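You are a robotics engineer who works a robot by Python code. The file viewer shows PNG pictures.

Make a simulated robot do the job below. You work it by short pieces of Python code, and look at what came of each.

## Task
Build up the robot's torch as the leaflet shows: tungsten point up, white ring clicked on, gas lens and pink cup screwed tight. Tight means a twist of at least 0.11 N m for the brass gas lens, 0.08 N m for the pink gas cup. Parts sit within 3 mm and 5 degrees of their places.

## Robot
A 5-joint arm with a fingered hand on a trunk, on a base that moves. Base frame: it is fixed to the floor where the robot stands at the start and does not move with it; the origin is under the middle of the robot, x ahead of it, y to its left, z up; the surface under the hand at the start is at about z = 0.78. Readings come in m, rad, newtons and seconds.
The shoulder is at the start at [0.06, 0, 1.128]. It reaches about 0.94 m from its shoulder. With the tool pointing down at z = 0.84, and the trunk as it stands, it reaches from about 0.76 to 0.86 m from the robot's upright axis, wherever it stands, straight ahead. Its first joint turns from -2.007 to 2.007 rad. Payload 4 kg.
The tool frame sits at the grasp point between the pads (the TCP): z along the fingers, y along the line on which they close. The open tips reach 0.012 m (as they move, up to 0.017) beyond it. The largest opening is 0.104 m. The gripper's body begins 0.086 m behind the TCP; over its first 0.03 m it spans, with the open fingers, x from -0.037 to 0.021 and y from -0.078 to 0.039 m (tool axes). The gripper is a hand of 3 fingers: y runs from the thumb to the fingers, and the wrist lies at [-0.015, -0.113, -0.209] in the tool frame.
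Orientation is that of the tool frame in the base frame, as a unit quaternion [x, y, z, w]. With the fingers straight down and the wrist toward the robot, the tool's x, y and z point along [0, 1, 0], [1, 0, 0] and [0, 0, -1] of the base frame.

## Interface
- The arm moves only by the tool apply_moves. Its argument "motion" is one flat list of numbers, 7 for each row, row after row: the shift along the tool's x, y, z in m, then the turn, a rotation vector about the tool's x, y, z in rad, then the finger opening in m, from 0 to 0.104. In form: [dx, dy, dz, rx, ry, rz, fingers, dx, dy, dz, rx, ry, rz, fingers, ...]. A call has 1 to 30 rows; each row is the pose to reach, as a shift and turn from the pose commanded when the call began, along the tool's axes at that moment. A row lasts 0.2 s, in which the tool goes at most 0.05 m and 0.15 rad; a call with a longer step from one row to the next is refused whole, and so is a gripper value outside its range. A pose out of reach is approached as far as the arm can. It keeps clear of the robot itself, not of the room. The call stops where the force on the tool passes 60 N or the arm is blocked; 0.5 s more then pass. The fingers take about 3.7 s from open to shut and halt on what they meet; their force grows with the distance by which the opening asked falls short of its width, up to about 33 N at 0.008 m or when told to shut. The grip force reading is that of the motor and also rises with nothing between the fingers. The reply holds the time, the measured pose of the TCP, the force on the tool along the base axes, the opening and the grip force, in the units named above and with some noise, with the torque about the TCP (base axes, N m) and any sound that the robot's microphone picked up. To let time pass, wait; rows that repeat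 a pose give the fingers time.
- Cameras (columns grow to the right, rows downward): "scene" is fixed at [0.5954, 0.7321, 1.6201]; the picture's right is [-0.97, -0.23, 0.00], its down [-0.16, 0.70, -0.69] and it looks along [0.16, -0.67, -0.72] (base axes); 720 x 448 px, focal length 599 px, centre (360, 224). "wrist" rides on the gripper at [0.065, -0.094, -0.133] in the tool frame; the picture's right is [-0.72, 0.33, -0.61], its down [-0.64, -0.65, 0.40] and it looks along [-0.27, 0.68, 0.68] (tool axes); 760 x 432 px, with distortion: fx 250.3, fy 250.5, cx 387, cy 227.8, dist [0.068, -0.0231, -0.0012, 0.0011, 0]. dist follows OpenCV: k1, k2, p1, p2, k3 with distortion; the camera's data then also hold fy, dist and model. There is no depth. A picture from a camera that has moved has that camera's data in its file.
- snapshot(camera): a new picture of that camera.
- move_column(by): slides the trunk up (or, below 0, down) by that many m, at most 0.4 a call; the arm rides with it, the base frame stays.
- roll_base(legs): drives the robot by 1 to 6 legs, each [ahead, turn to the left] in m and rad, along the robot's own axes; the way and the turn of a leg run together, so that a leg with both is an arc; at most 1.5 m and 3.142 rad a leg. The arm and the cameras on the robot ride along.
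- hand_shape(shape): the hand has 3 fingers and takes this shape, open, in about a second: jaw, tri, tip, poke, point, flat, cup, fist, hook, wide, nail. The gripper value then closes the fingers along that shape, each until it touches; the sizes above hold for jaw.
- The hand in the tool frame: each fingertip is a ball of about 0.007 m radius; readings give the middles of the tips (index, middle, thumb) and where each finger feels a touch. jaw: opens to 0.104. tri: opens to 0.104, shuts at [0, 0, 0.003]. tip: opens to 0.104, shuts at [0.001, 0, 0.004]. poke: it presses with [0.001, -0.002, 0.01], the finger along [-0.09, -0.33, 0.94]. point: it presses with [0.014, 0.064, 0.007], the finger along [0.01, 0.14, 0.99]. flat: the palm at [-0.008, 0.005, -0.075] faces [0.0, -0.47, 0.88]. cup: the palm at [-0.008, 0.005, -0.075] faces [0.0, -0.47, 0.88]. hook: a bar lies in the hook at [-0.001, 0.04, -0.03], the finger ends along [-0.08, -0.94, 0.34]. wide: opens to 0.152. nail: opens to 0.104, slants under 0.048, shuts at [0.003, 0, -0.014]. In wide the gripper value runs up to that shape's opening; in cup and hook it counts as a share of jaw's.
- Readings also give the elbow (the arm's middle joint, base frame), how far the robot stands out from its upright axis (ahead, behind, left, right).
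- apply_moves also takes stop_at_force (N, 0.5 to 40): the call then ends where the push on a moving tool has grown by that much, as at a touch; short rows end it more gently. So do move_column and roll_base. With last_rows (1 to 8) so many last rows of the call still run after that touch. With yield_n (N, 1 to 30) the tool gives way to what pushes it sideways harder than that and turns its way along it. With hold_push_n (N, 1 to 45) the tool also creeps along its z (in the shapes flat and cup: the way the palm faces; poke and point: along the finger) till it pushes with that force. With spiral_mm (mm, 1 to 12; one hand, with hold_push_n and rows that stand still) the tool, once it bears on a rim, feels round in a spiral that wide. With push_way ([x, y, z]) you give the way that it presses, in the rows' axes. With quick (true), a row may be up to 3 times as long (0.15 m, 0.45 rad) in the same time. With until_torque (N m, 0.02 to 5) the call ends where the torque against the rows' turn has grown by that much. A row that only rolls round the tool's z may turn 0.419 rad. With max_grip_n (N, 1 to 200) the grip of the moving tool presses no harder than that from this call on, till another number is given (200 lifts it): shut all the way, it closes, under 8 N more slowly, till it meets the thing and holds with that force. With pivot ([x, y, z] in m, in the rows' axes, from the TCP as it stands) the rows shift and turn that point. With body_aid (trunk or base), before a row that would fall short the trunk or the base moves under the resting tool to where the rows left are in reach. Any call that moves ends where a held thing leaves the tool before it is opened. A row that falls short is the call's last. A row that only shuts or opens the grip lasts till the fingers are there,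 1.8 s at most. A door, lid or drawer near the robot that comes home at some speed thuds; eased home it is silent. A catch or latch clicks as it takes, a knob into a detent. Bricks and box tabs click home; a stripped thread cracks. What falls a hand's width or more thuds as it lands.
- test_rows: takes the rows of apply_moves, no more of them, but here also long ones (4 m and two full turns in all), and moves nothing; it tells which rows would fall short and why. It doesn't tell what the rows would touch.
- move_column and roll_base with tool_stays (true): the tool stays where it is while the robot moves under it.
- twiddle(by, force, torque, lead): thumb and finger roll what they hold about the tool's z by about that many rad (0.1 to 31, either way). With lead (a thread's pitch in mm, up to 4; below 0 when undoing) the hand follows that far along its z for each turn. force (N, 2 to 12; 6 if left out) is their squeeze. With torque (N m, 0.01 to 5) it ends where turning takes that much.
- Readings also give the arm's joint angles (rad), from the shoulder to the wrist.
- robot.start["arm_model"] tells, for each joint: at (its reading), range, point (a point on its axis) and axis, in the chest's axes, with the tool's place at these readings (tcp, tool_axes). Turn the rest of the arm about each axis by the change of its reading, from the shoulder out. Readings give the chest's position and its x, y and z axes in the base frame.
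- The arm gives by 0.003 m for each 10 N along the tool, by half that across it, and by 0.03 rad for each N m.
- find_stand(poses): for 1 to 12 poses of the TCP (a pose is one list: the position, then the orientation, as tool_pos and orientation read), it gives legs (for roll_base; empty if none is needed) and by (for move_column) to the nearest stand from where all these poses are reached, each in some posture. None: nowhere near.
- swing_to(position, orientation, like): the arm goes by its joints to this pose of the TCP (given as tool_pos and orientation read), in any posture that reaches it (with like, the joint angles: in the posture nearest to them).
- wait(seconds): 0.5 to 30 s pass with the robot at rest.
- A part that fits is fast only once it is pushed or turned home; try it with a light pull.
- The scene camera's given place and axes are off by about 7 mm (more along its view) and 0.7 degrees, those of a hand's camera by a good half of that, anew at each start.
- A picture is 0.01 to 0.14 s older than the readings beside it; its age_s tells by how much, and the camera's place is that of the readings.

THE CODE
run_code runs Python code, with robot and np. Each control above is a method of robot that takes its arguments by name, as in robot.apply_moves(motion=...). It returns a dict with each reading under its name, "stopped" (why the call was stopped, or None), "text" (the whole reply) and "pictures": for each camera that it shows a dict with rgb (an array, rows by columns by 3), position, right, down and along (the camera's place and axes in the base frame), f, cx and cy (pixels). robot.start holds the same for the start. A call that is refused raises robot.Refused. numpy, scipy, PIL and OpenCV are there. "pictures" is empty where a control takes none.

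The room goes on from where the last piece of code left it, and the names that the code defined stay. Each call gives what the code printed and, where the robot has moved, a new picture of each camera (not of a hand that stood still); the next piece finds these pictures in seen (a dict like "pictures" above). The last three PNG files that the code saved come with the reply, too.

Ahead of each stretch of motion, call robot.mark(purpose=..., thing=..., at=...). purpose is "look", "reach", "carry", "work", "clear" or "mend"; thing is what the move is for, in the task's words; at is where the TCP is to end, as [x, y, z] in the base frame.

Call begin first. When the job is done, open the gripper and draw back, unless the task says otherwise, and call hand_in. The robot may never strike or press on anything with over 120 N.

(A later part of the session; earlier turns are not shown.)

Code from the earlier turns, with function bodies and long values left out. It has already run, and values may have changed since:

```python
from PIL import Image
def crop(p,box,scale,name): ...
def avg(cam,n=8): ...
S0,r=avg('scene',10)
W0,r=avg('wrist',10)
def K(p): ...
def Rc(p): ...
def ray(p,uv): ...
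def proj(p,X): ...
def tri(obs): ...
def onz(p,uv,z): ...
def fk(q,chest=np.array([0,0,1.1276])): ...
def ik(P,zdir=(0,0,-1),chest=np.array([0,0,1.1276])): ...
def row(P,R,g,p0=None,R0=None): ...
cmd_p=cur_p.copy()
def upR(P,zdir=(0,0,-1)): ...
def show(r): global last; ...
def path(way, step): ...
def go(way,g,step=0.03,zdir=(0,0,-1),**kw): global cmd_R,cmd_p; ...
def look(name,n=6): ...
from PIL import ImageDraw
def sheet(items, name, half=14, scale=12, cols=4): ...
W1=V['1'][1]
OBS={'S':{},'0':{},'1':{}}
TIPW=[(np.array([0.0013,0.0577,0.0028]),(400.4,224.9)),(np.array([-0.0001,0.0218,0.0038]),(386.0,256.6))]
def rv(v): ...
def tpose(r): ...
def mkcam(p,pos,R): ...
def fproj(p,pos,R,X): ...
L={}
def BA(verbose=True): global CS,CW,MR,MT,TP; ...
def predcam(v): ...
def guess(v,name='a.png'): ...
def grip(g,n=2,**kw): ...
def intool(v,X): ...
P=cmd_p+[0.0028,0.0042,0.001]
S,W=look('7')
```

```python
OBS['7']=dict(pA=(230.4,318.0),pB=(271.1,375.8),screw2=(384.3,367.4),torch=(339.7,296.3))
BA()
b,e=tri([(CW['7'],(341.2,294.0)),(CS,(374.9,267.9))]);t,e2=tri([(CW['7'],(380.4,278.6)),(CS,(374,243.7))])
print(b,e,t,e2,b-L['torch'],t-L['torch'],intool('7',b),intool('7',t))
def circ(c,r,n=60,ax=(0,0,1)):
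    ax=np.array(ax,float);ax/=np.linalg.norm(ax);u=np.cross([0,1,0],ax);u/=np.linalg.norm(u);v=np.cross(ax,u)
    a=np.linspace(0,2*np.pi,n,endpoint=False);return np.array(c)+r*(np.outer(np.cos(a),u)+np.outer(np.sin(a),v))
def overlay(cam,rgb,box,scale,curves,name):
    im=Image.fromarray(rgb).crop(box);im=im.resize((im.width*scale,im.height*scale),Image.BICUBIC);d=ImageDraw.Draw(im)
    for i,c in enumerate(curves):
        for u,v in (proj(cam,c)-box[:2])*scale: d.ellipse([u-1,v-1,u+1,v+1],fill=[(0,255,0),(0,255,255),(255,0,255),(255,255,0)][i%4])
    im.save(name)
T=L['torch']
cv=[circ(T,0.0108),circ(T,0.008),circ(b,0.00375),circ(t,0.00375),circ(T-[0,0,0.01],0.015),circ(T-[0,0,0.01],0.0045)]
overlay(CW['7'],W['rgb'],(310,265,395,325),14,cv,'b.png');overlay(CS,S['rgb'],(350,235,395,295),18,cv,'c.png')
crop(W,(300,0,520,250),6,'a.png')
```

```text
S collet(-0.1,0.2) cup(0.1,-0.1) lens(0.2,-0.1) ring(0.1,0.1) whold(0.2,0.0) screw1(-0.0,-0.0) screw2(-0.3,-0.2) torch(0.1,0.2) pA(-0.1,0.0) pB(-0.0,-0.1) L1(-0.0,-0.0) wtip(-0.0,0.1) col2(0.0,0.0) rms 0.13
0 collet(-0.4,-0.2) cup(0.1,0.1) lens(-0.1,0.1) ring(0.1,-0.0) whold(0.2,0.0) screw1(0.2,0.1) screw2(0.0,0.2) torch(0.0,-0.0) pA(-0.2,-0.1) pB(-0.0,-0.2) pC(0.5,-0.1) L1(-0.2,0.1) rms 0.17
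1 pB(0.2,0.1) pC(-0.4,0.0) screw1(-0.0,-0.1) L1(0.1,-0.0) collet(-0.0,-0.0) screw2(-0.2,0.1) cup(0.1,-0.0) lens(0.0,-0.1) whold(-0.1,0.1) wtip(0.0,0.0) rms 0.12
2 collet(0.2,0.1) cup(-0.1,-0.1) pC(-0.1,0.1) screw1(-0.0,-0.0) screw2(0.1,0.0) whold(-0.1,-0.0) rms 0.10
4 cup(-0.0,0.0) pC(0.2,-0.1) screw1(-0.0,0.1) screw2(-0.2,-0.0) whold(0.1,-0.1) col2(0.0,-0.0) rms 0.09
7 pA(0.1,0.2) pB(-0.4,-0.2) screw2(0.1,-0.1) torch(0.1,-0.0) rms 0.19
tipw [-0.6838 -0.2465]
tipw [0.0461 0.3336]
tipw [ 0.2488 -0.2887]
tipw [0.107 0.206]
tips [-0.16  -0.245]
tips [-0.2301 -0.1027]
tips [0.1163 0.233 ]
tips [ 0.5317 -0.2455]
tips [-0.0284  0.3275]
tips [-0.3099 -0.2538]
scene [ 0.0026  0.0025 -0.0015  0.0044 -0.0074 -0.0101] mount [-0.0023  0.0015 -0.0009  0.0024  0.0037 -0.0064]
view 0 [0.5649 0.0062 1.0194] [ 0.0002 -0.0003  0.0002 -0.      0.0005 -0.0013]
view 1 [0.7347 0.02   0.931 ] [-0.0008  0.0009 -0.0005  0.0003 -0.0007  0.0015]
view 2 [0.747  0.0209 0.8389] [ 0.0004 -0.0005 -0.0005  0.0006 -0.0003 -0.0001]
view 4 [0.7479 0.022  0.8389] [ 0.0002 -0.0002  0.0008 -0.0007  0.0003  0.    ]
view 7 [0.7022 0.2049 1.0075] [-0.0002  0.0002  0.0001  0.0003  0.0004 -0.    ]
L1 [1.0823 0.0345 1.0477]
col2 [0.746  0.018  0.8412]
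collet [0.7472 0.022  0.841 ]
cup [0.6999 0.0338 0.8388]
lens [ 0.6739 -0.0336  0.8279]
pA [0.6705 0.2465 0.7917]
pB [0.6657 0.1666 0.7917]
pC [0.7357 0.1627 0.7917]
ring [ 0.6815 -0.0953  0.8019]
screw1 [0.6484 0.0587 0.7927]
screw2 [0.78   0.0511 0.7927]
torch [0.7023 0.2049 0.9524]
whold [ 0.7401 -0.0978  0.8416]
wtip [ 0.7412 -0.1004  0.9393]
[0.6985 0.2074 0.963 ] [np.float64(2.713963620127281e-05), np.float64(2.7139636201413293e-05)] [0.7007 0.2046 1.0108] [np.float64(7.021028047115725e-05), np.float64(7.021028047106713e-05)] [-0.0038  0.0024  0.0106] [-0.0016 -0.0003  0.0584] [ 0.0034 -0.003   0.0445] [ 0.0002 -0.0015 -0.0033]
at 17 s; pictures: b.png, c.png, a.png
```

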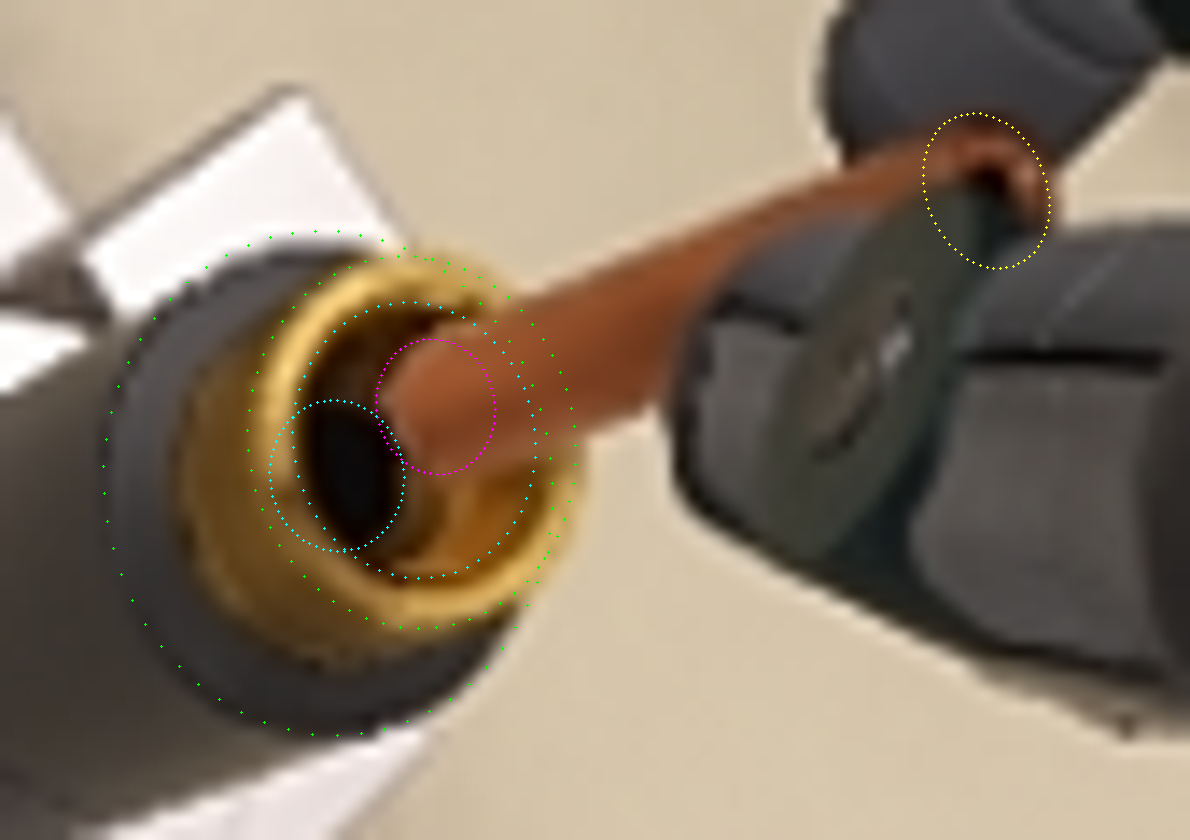

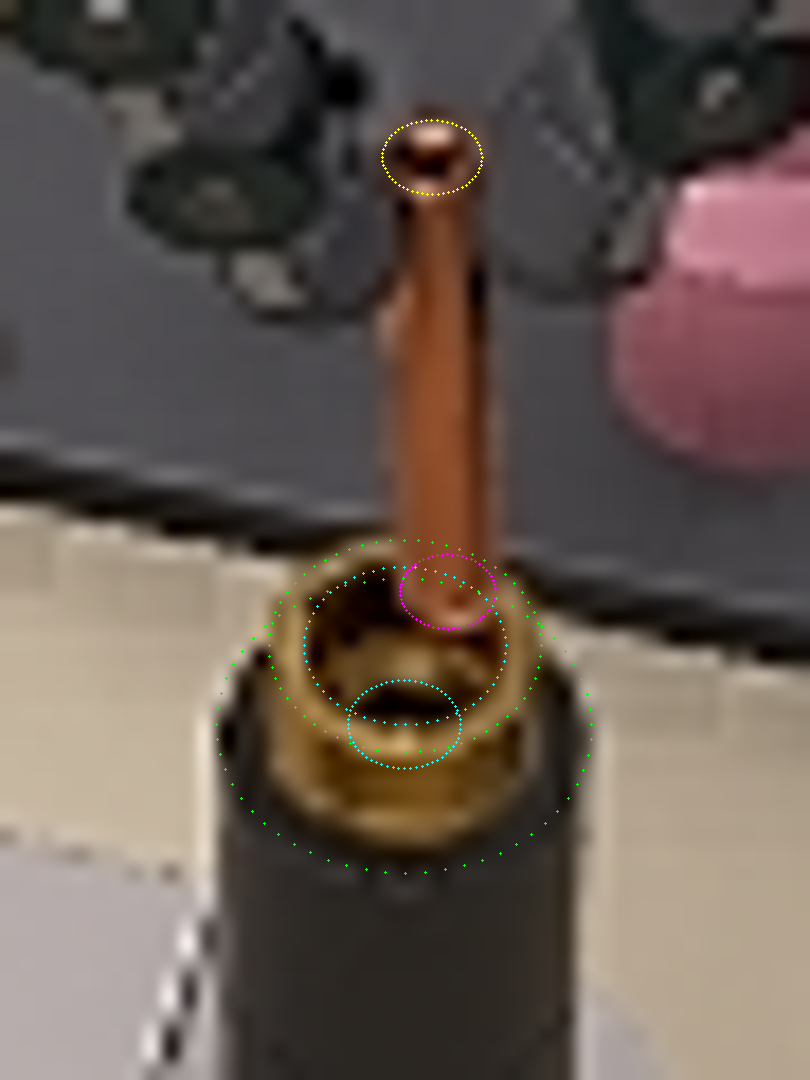

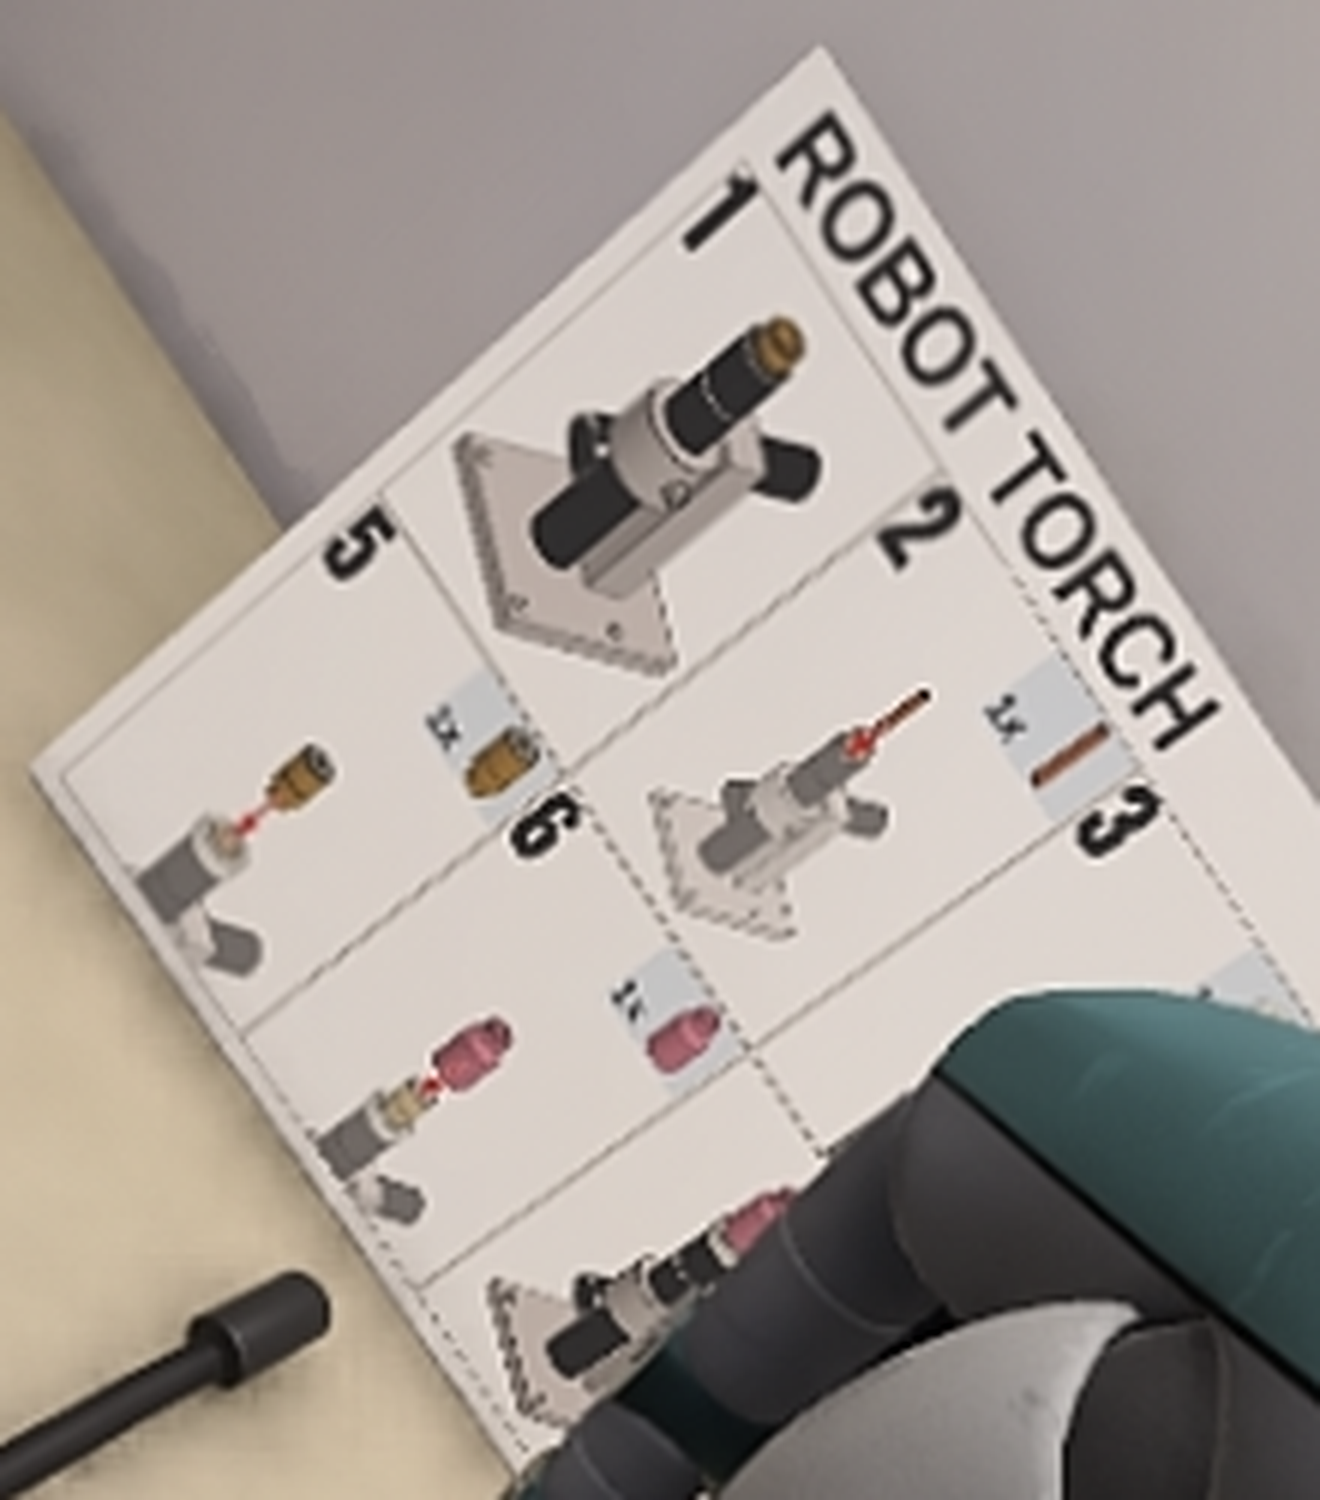

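```python
P0=cmd_p.copy()
r=go([P0+[0.0036,-0.0025,-0.008],P0+[0.0036,-0.0025,-0.029]],0.0,step=0.004,stop_at_force=2.5)
S,W=look('8')
crop(W,(300,240,420,340),10,'b.png');crop(S,(340,225,410,300),14,'c.png')
```

```text
time_s: 19.2 | tool_pos: [0.707, 0.2024, 0.9797] | wrist_force: [-0.1, -0.1, 0.3] | ft_torque: [-0.01, -0.03, -0.01] | finger_gap: 0.004 | grip_force: 4.8 | shape: tip | fingertips: [[0.0016, 0.0071, 0.0043], [-0.0079, -0.0038, -0.0563], [-0.0004, -0.011, 0.0033]] | touch: [[0.0001, 0.0018, 0.0037], -, [0.0015, -0.005, 0.0027]] | joint angles: [-0.281, 0.716, 0.0, 1.457, 0.0, 0.325, 0.0] | joints allow a turn about the tool's z of: [0.0, 0.0] | chest position: [0.001, 0.0002, 1.1276]
   z axis [-0.0028 -0.0004 -1.    ] yaw 16.26 cmd [0.7071 0.2025 0.979 ] stopped None
at 19 s; pictures: scene, wrist, b.png, c.png
```

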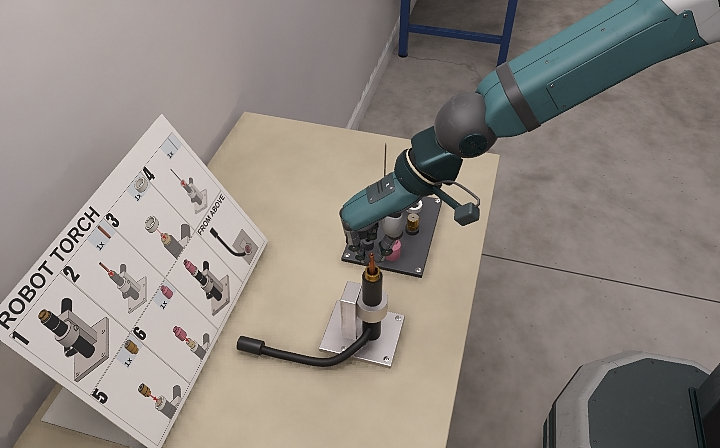

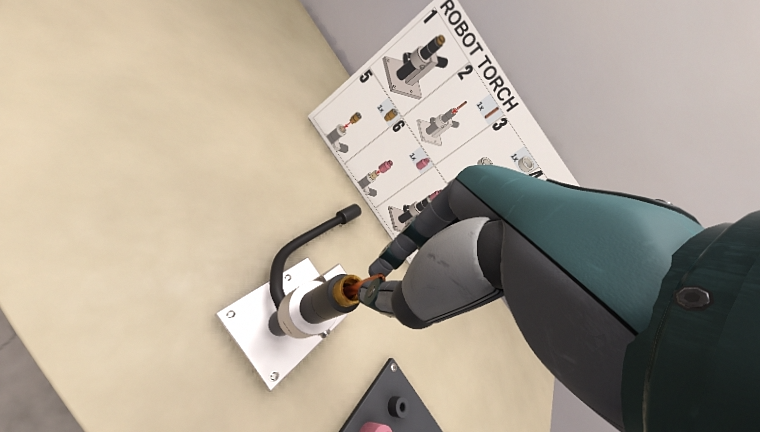

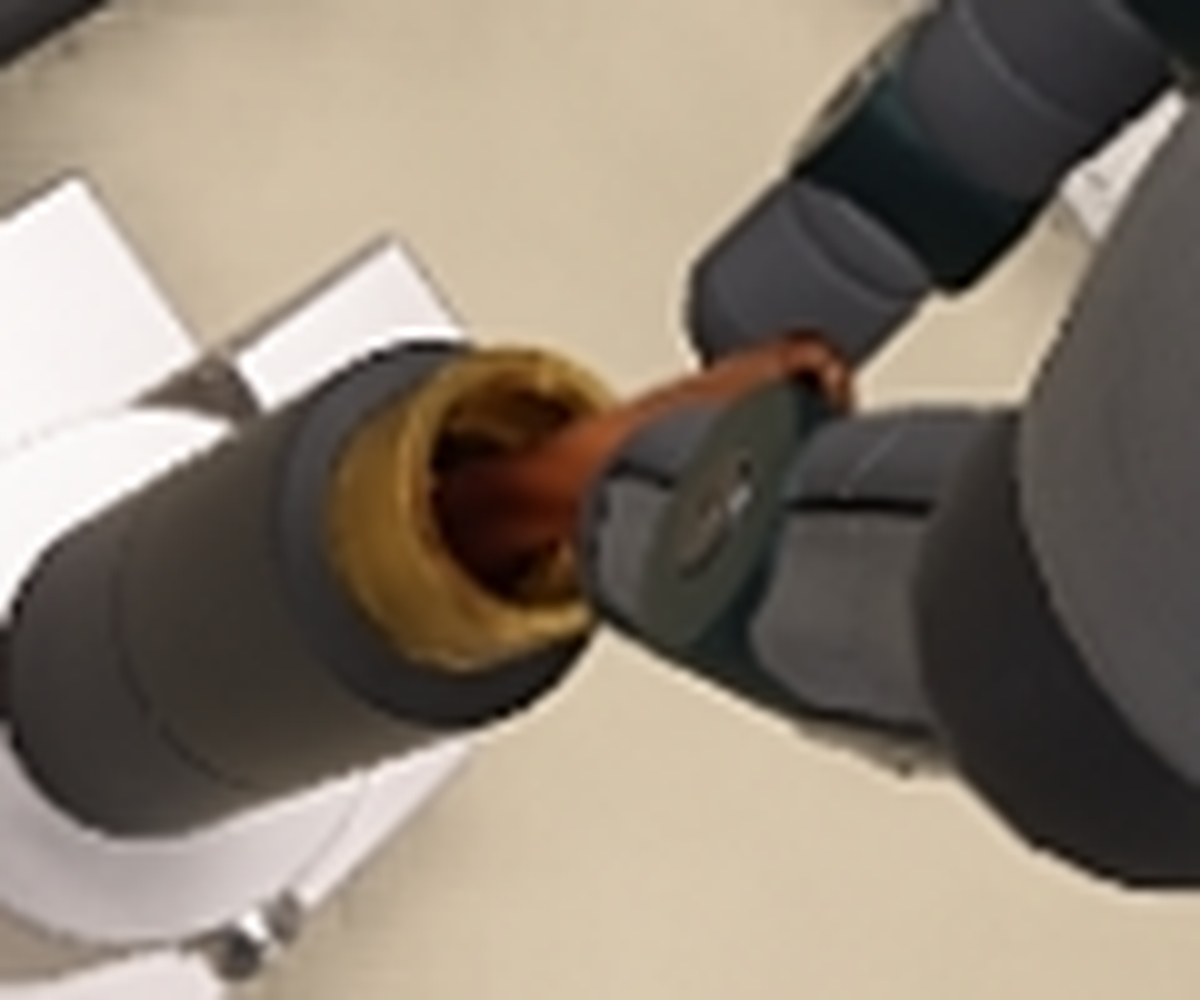

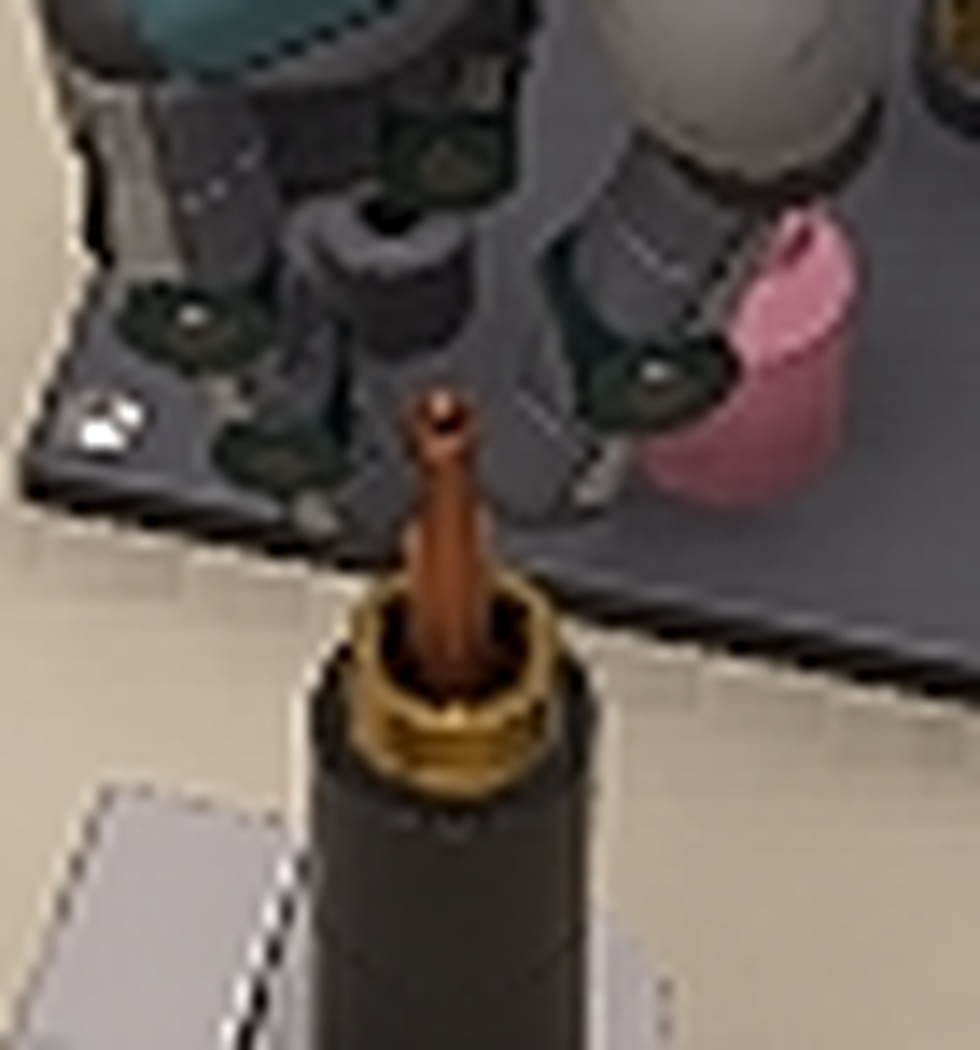

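```python
r=go([[0.7050,0.2045,0.970],[0.7045,0.2049,0.962]],0.0,step=0.003,stop_at_force=2.5)
S,W=look('9')
crop(W,(300,240,420,340),10,'b.png');crop(S,(340,225,410,300),14,'c.png')
```

```text
time_s: 21.5 | tool_pos: [0.7044, 0.2057, 0.9647] | wrist_force: [1.0, 0.5, 0.1] | ft_torque: [0.03, 0.01, -0.01] | finger_gap: 0.0039 | grip_force: 4.9 | shape: tip | fingertips: [[0.0016, 0.0071, 0.0043], [-0.0079, -0.0038, -0.0563], [-0.0004, -0.011, 0.0033]] | touch: [[0.0004, 0.0042, 0.0053], -, [0.0012, -0.0045, 0.0032]] | joint angles: [-0.286, 0.737, 0.0, 1.473, 0.0, 0.288, 0.003] | joints allow a turn about the tool's z of: [0.0, 0.0] | chest position: [0.0009, 0.0001, 1.1276] | stopped in row 8: the force on the tool changed by as much as was asked; the commanded pose now lies on the row's line, as far along as the tool got
   z axis [-0.0016  0.0012 -1.    ] yaw 16.26 cmd [0.7044 0.2057 0.9647] stopped stopped in row 8: the force on the tool changed by as much as was asked; the commanded pose now lies on the row's line, as far along as the tool got
at 22 s; pictures: scene, wrist, b.png, c.png
```

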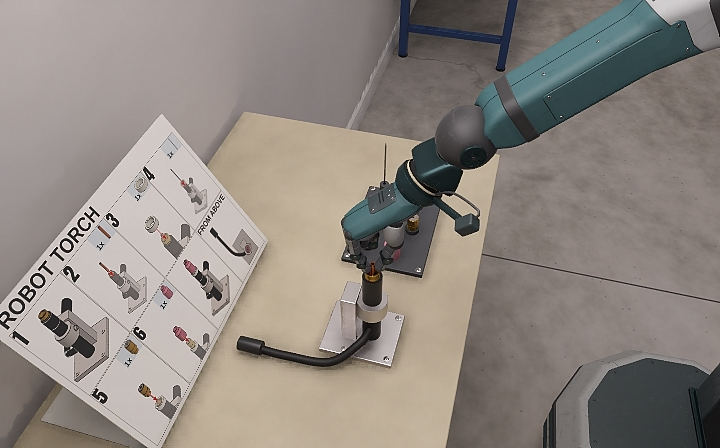

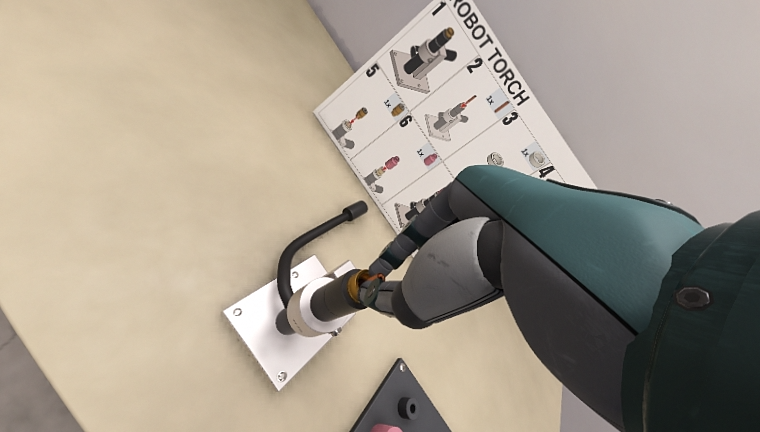

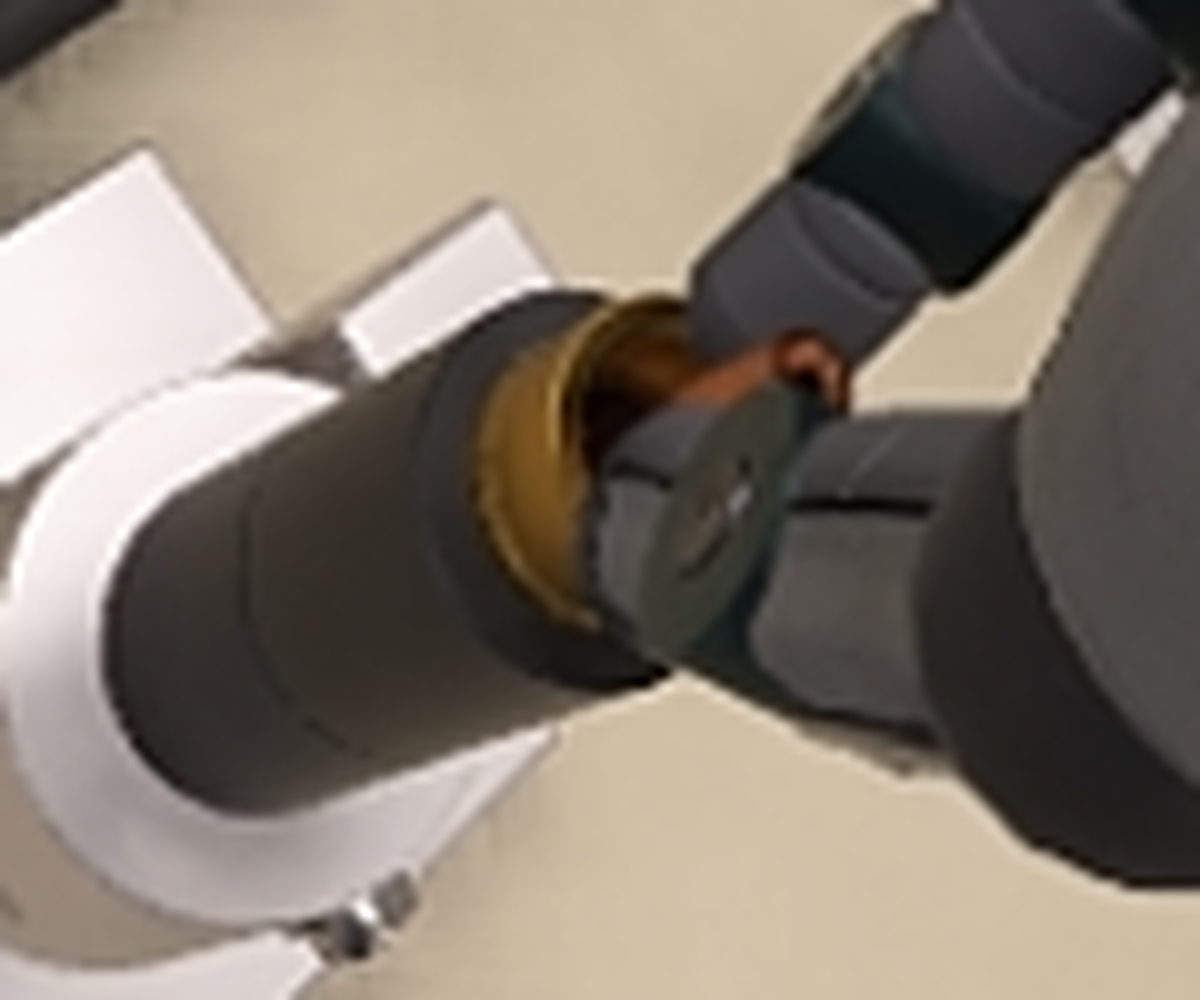

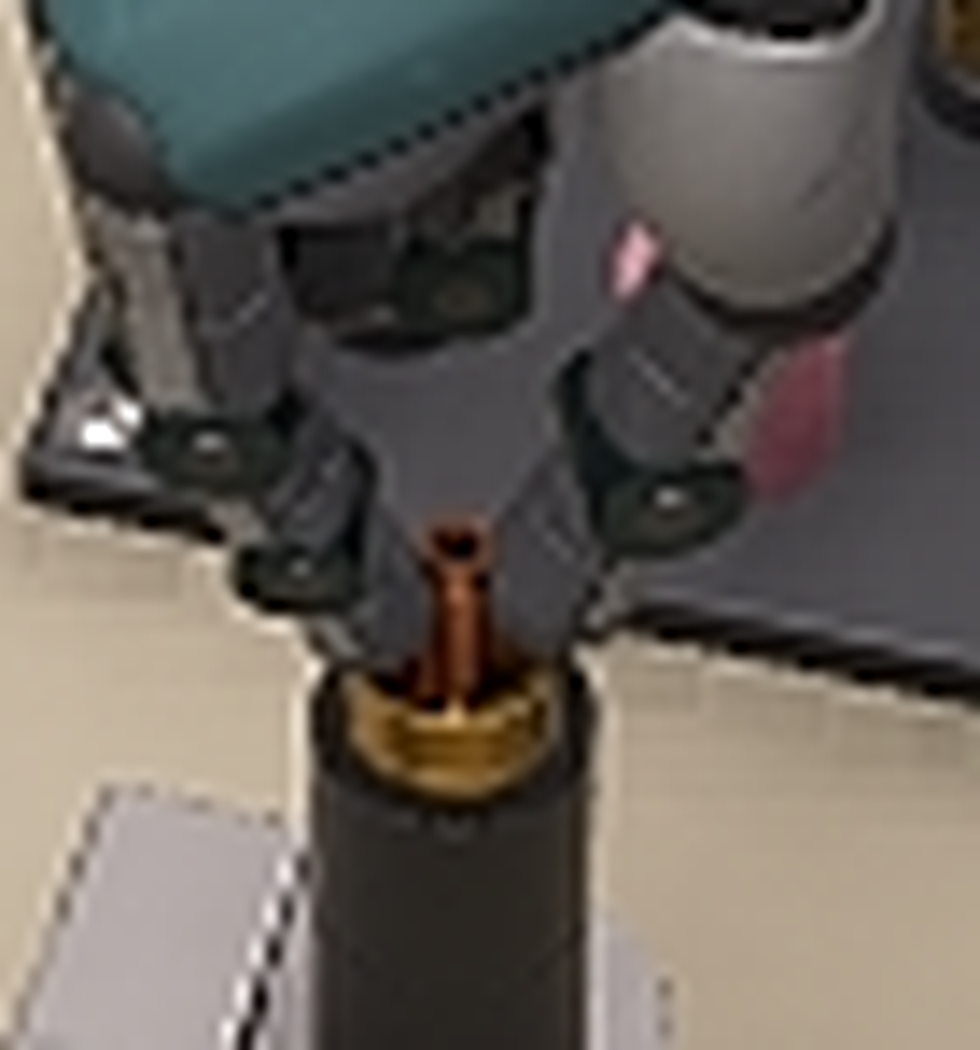

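```python
cmd_p=np.array([0.7047,0.2048,0.9647]);cmd_R=upR(cmd_p)
def go(way,g,step=0.03,zdir=(0,0,-1),**kw):
    global cmd_p,cmd_R
    if np.ndim(way)==1: way=[way]
    Ps=path(way,step);rows=[];z0=cmd_R[:,2].copy();zdir=np.array(zdir,float)/np.linalg.norm(zdir)
    Zs=[]
    for i,P in enumerate(Ps):
        t=(i+1)/len(Ps);z=z0*(1-t)+zdir*t;z/=np.linalg.norm(z);Zs.append(z)
        R=upR(P,z);rows+=row(P,R,g,cmd_p,cmd_R)
    r=robot.apply_moves(motion=[float(x) for x in rows],**kw)
    if r['stopped']:
        A=np.vstack([cmd_p,Ps]);Z=np.vstack([z0,Zs]);u=np.linspace(0,len(Ps),2000)
        D=np.array([np.interp(u,np.arange(len(A)),A[:,k]) for k in range(3)]).T
        j=np.argmin(np.linalg.norm(D-r['tool_pos'],axis=1));cmd_p=D[j]
        z=np.array([np.interp(u[j],np.arange(len(A)),Z[:,k]) for k in range(3)]);cmd_R=upR(cmd_p,z/np.linalg.norm(z))
    else: cmd_p=Ps[-1].copy();cmd_R=R
    show(r);return r
robot.mark(purpose='clear',thing='copper collet',at=[0.7047,0.2048,1.0])
r=grip(0.024,n=1)
r=go([0.7035,0.2045,1.0],0.036,step=0.015)
S,W=look('10')
G=guess('10')
crop(W,(300,240,420,340),10,'b.png');crop(S,(340,225,410,300),14,'c.png')
def onx(v,cam,uv,x):
    o,d=ray(cam,uv);o=intool(v,o);d=TP[v][1].T@d;return o+d*(x-o[0])/d[0]
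for uv in [(352.3,176.7),(347.9,176.3),(356.8,187.1),(352.9,186.3),(352,150)]:
    print(uv,onx('1',CS,uv,0.008),onx('1',CS,uv,0.014))
R=upR([0.6815,-0.0953,0.802]);print(R.T@(L['whold']-[0.6815,-0.0953,0.802]),R.T@(L['wtip']-[0.6815,-0.0953,0.802]))
```

```text
time_s: 22.8 | tool_pos: [0.7044, 0.2057, 0.9644] | wrist_force: [-0.3, 0.5, -0.2] | mean force: [0.13, 0.08, 0.2] | ft_torque: [-0.02, -0.01, 0.0] | finger_gap: 0.0243 | grip_force: 0.0 | shape: tip | fingertips: [[-0.0001, 0.0186, 0.0041], [-0.0096, -0.0044, -0.0499], [-0.0003, -0.0199, 0.0032]] | joint angles: [-0.286, 0.737, 0.0, 1.471, 0.0, 0.288, 0.003] | joints allow a turn about the tool's z of: [0.0, 0.0] | chest position: [0.001, 0.0002, 1.1276]
   z axis [-0.0016  0.0012 -1.    ] yaw 16.26 cmd [0.7047 0.2048 0.9647] stopped None
time_s: 23.9 | tool_pos: [0.7042, 0.2053, 1.0006] | wrist_force: [0.2, 1.0, -0.3] | ft_torque: [0.04, -0.01, 0.03] | finger_gap: 0.0351 | grip_force: 0.0 | shape: tip | fingertips: [[0.0002, 0.0255, 0.0042], [-0.0089, -0.0042, -0.0474], [-0.0002, -0.026, 0.0024]] | joint angles: [-0.286, 0.679, 0.0, 1.456, 0.0, 0.361, 0.003] | joints allow a turn about the tool's z of: [0.0, 0.0] | chest position: [0.0008, 0.0001, 1.1276]
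   z axis [-0.0016  0.0012 -1.    ] yaw 16.26 cmd [0.7035 0.2045 1.    ] stopped None
(352.3, 176.7) [ 0.008   0.0376 -0.0331] [ 0.014   0.0361 -0.0386]
(347.9, 176.3) [ 0.008   0.045  -0.0327] [ 0.014   0.0434 -0.0382]
(356.8, 187.1) [ 0.008   0.0305 -0.0114] [ 0.014   0.029  -0.0171]
(352.9, 186.3) [ 0.008   0.0371 -0.012 ] [ 0.014   0.0356 -0.0177]
(352, 150) [ 0.008   0.0368 -0.089 ] [ 0.014   0.0354 -0.094 ]
[ 0.0078  0.0581 -0.0396] [ 0.0055  0.0596 -0.1373]
at 24 s; pictures: scene, wrist, a.png, b.png, c.png
```

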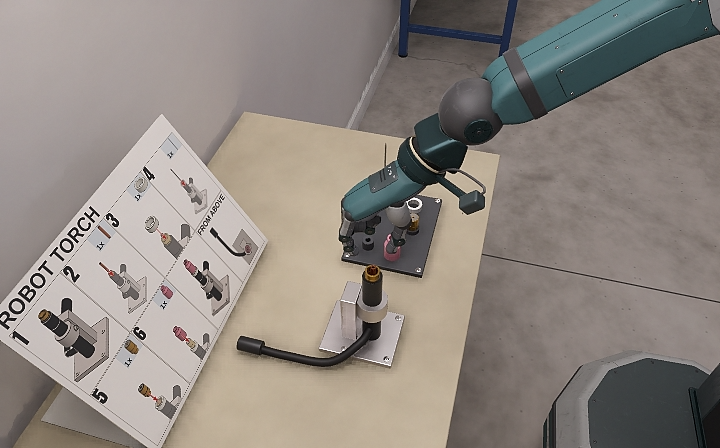

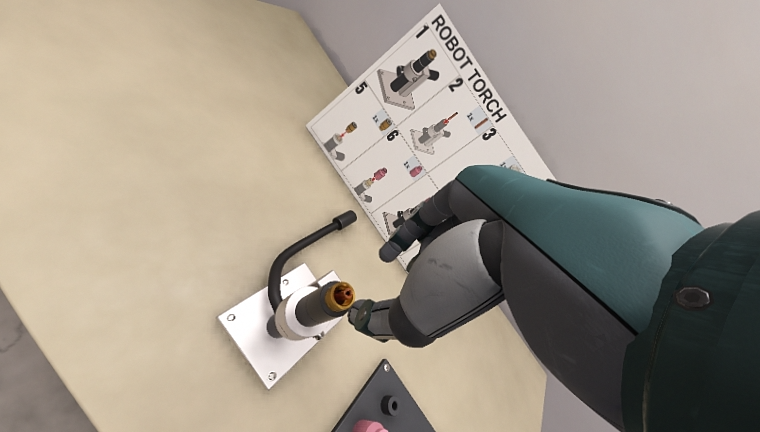

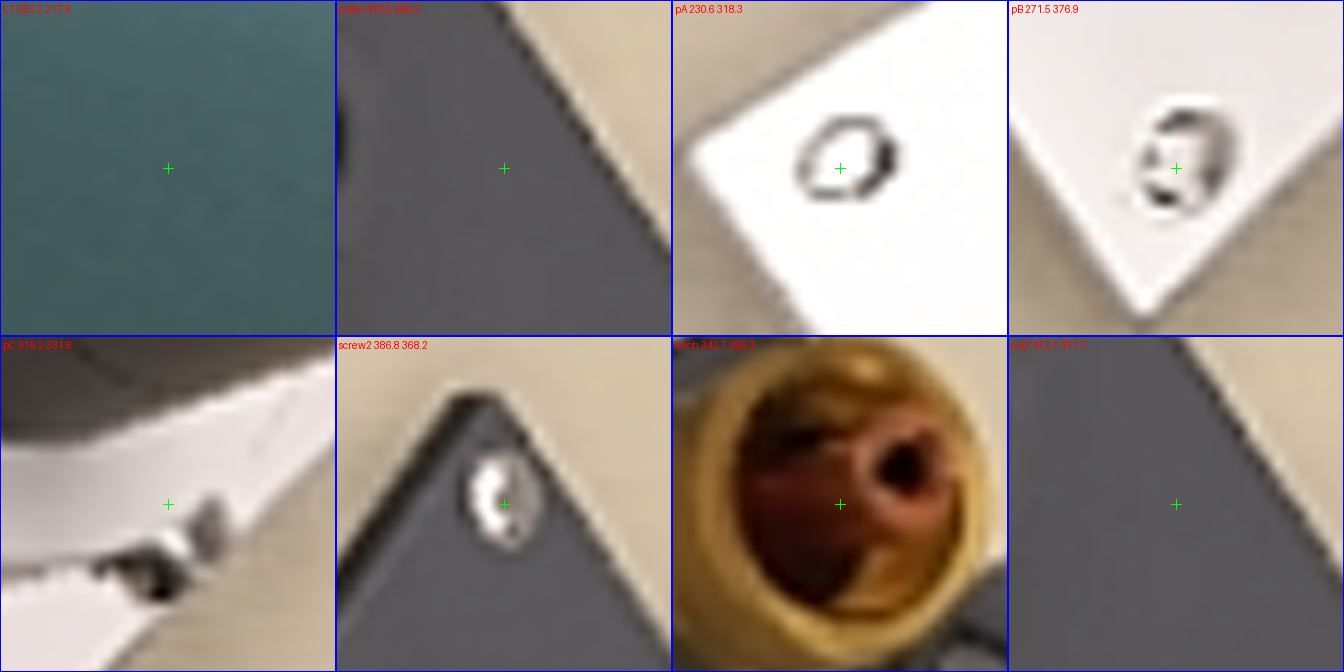

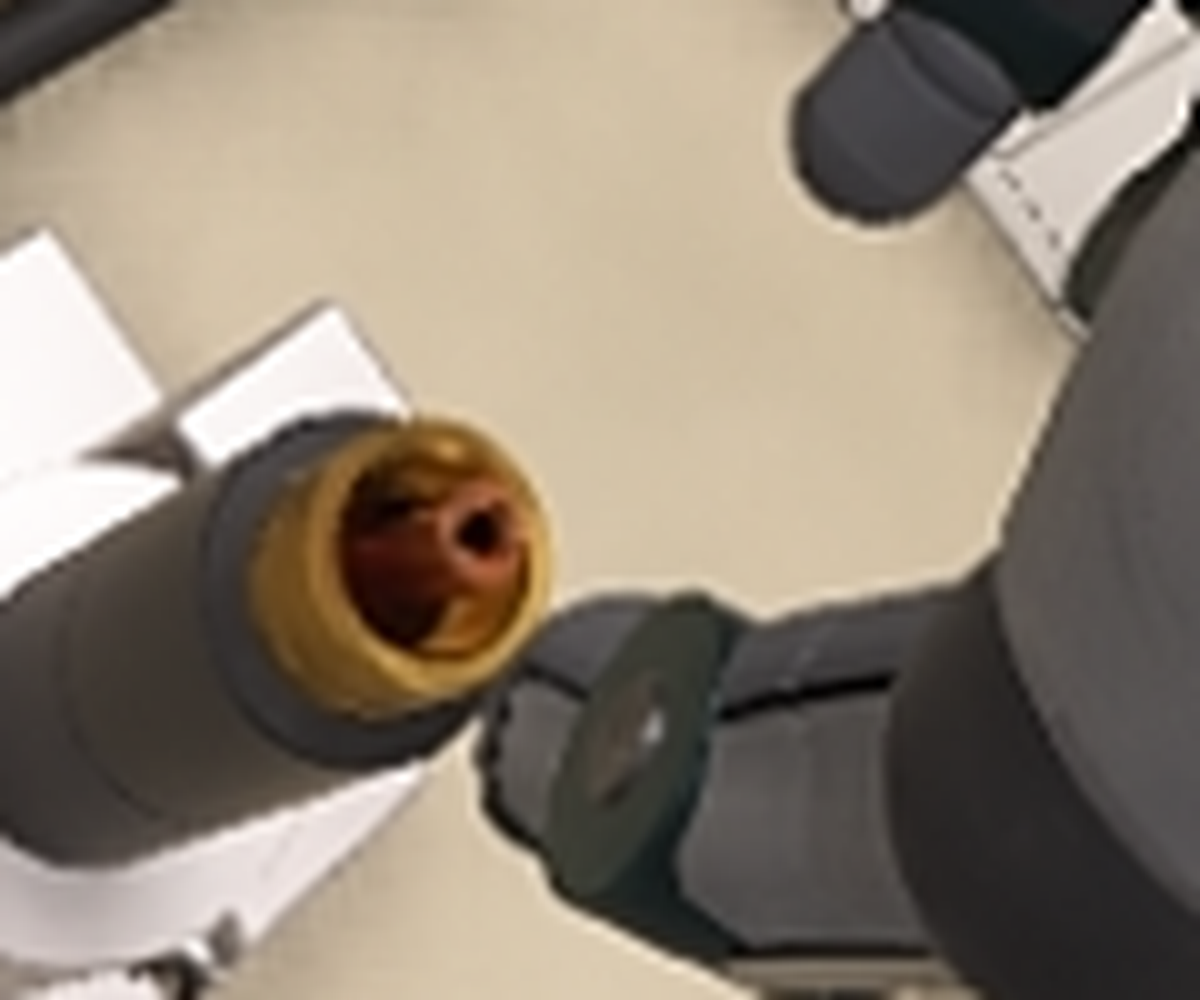

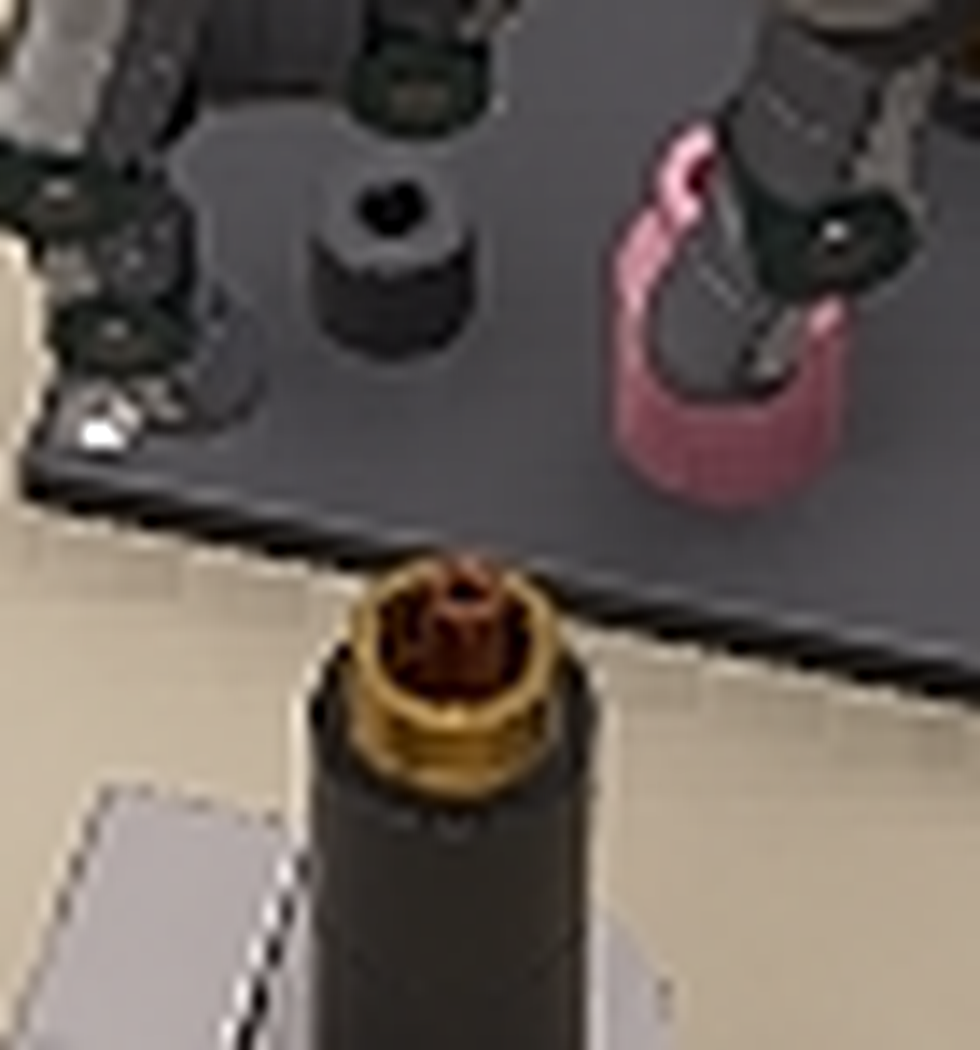

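```python
OBS['10']=dict(pA=(231.2,317.6),pB=(272.4,376.3),screw2=(386.8,367.8),torch=(343.3,295.6),ctop=(347.9,293.1))
OBS['S']['ctop']=(340+464/14,225+590/14)
TIPW.append((np.array([0.0002,0.0255,0.0042]),(387.6,254.0)))
BA(False);print(L['ctop']-L['torch'])
from scipy.ndimage import map_coordinates
def edgepts(cam,rgb,C,rng=1.5,sel=None):
    # sub-pixel edge points along the normals of a projected closed curve
    uv=proj(cam,C);t=np.roll(uv,-1,0)-np.roll(uv,1,0);n=np.c_[t[:,1],-t[:,0]];n/=np.linalg.norm(n,axis=1)[:,None]
    s=np.arange(-rng,rng+.01,0.1);P=uv[:,None]+s[None,:,None]*n[:,None]
    I=np.stack([map_coordinates(rgb[...,k].astype(float),[P[...,1]-.5,P[...,0]-.5],order=3) for k in range(3)],-1)
    g=np.linalg.norm(np.gradient(I,axis=1),axis=2);j=g.argmax(1)
    return P[np.arange(len(j)),j],n,g.max(1)*((j>0)&(j<len(s)-1))
Rg=L['ring'];Ln=L['lens'];Cp=L['cup'];dz=lambda d:np.array([0,0,d])
cv=[circ(Rg,0.0165),circ(Rg,0.0112),circ(Rg-dz(0.012),0.0165),circ(Ln,0.0105),circ(Ln-dz(0.028),0.0105),circ(Cp,0.0098),circ(Cp,0.0063),circ(Cp-dz(0.017),0.0147),circ(Cp-dz(0.049),0.0147)]
overlay(CW['0'],W0['rgb'],(295,210,390,312),12,cv,'a.png');overlay(CS,S0['rgb'],(375,190,430,268),16,cv,'b.png');overlay(CW['1'],W1['rgb'],(240,305,390,432),9,cv,'c.png')
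```

```text
scene [ 0.0035  0.0024 -0.0014  0.0046 -0.0072 -0.0108] mount [-0.0021  0.0016 -0.001   0.0026  0.0037 -0.0056]
view 0 [0.565  0.0063 1.0194] [ 0.0003 -0.0002  0.0002  0.0002  0.0005 -0.0013]
view 1 [0.7348 0.02   0.9309] [-0.0007  0.0009 -0.0006  0.0002 -0.0008  0.0014]
view 2 [0.747  0.0209 0.8389] [ 0.0004 -0.0005 -0.0005  0.0006 -0.0003 -0.0001]
view 4 [0.748  0.022  0.8389] [ 0.0003 -0.0002  0.0008 -0.0007  0.0003  0.    ]
view 7 [0.7025 0.2048 1.0075] [ 0.0001  0.0001  0.0001  0.0004  0.0003 -0.0001]
view 10 [0.7037 0.2053 1.0007] [-0.0005 -0.      0.0001 -0.0003  0.0001  0.0002]
L1 [1.0822 0.0343 1.0476]
col2 [0.746  0.0182 0.8413]
collet [0.7471 0.0222 0.8411]
ctop [0.7015 0.2057 0.9619]
cup [0.6999 0.034  0.8389]
lens [ 0.6739 -0.0333  0.828 ]
pA [0.6707 0.2467 0.792 ]
pB [0.6659 0.1667 0.792 ]
pC [0.7357 0.1628 0.792 ]
ring [ 0.6814 -0.095   0.802 ]
screw1 [0.6484 0.059  0.7928]
screw2 [0.7799 0.0512 0.7929]
torch [0.7025 0.2051 0.9525]
whold [ 0.74   -0.0976  0.8417]
wtip [ 0.7411 -0.1002  0.9393]
[-0.001   0.0006  0.0094]
at 24 s; pictures: a.png, b.png, c.png
```

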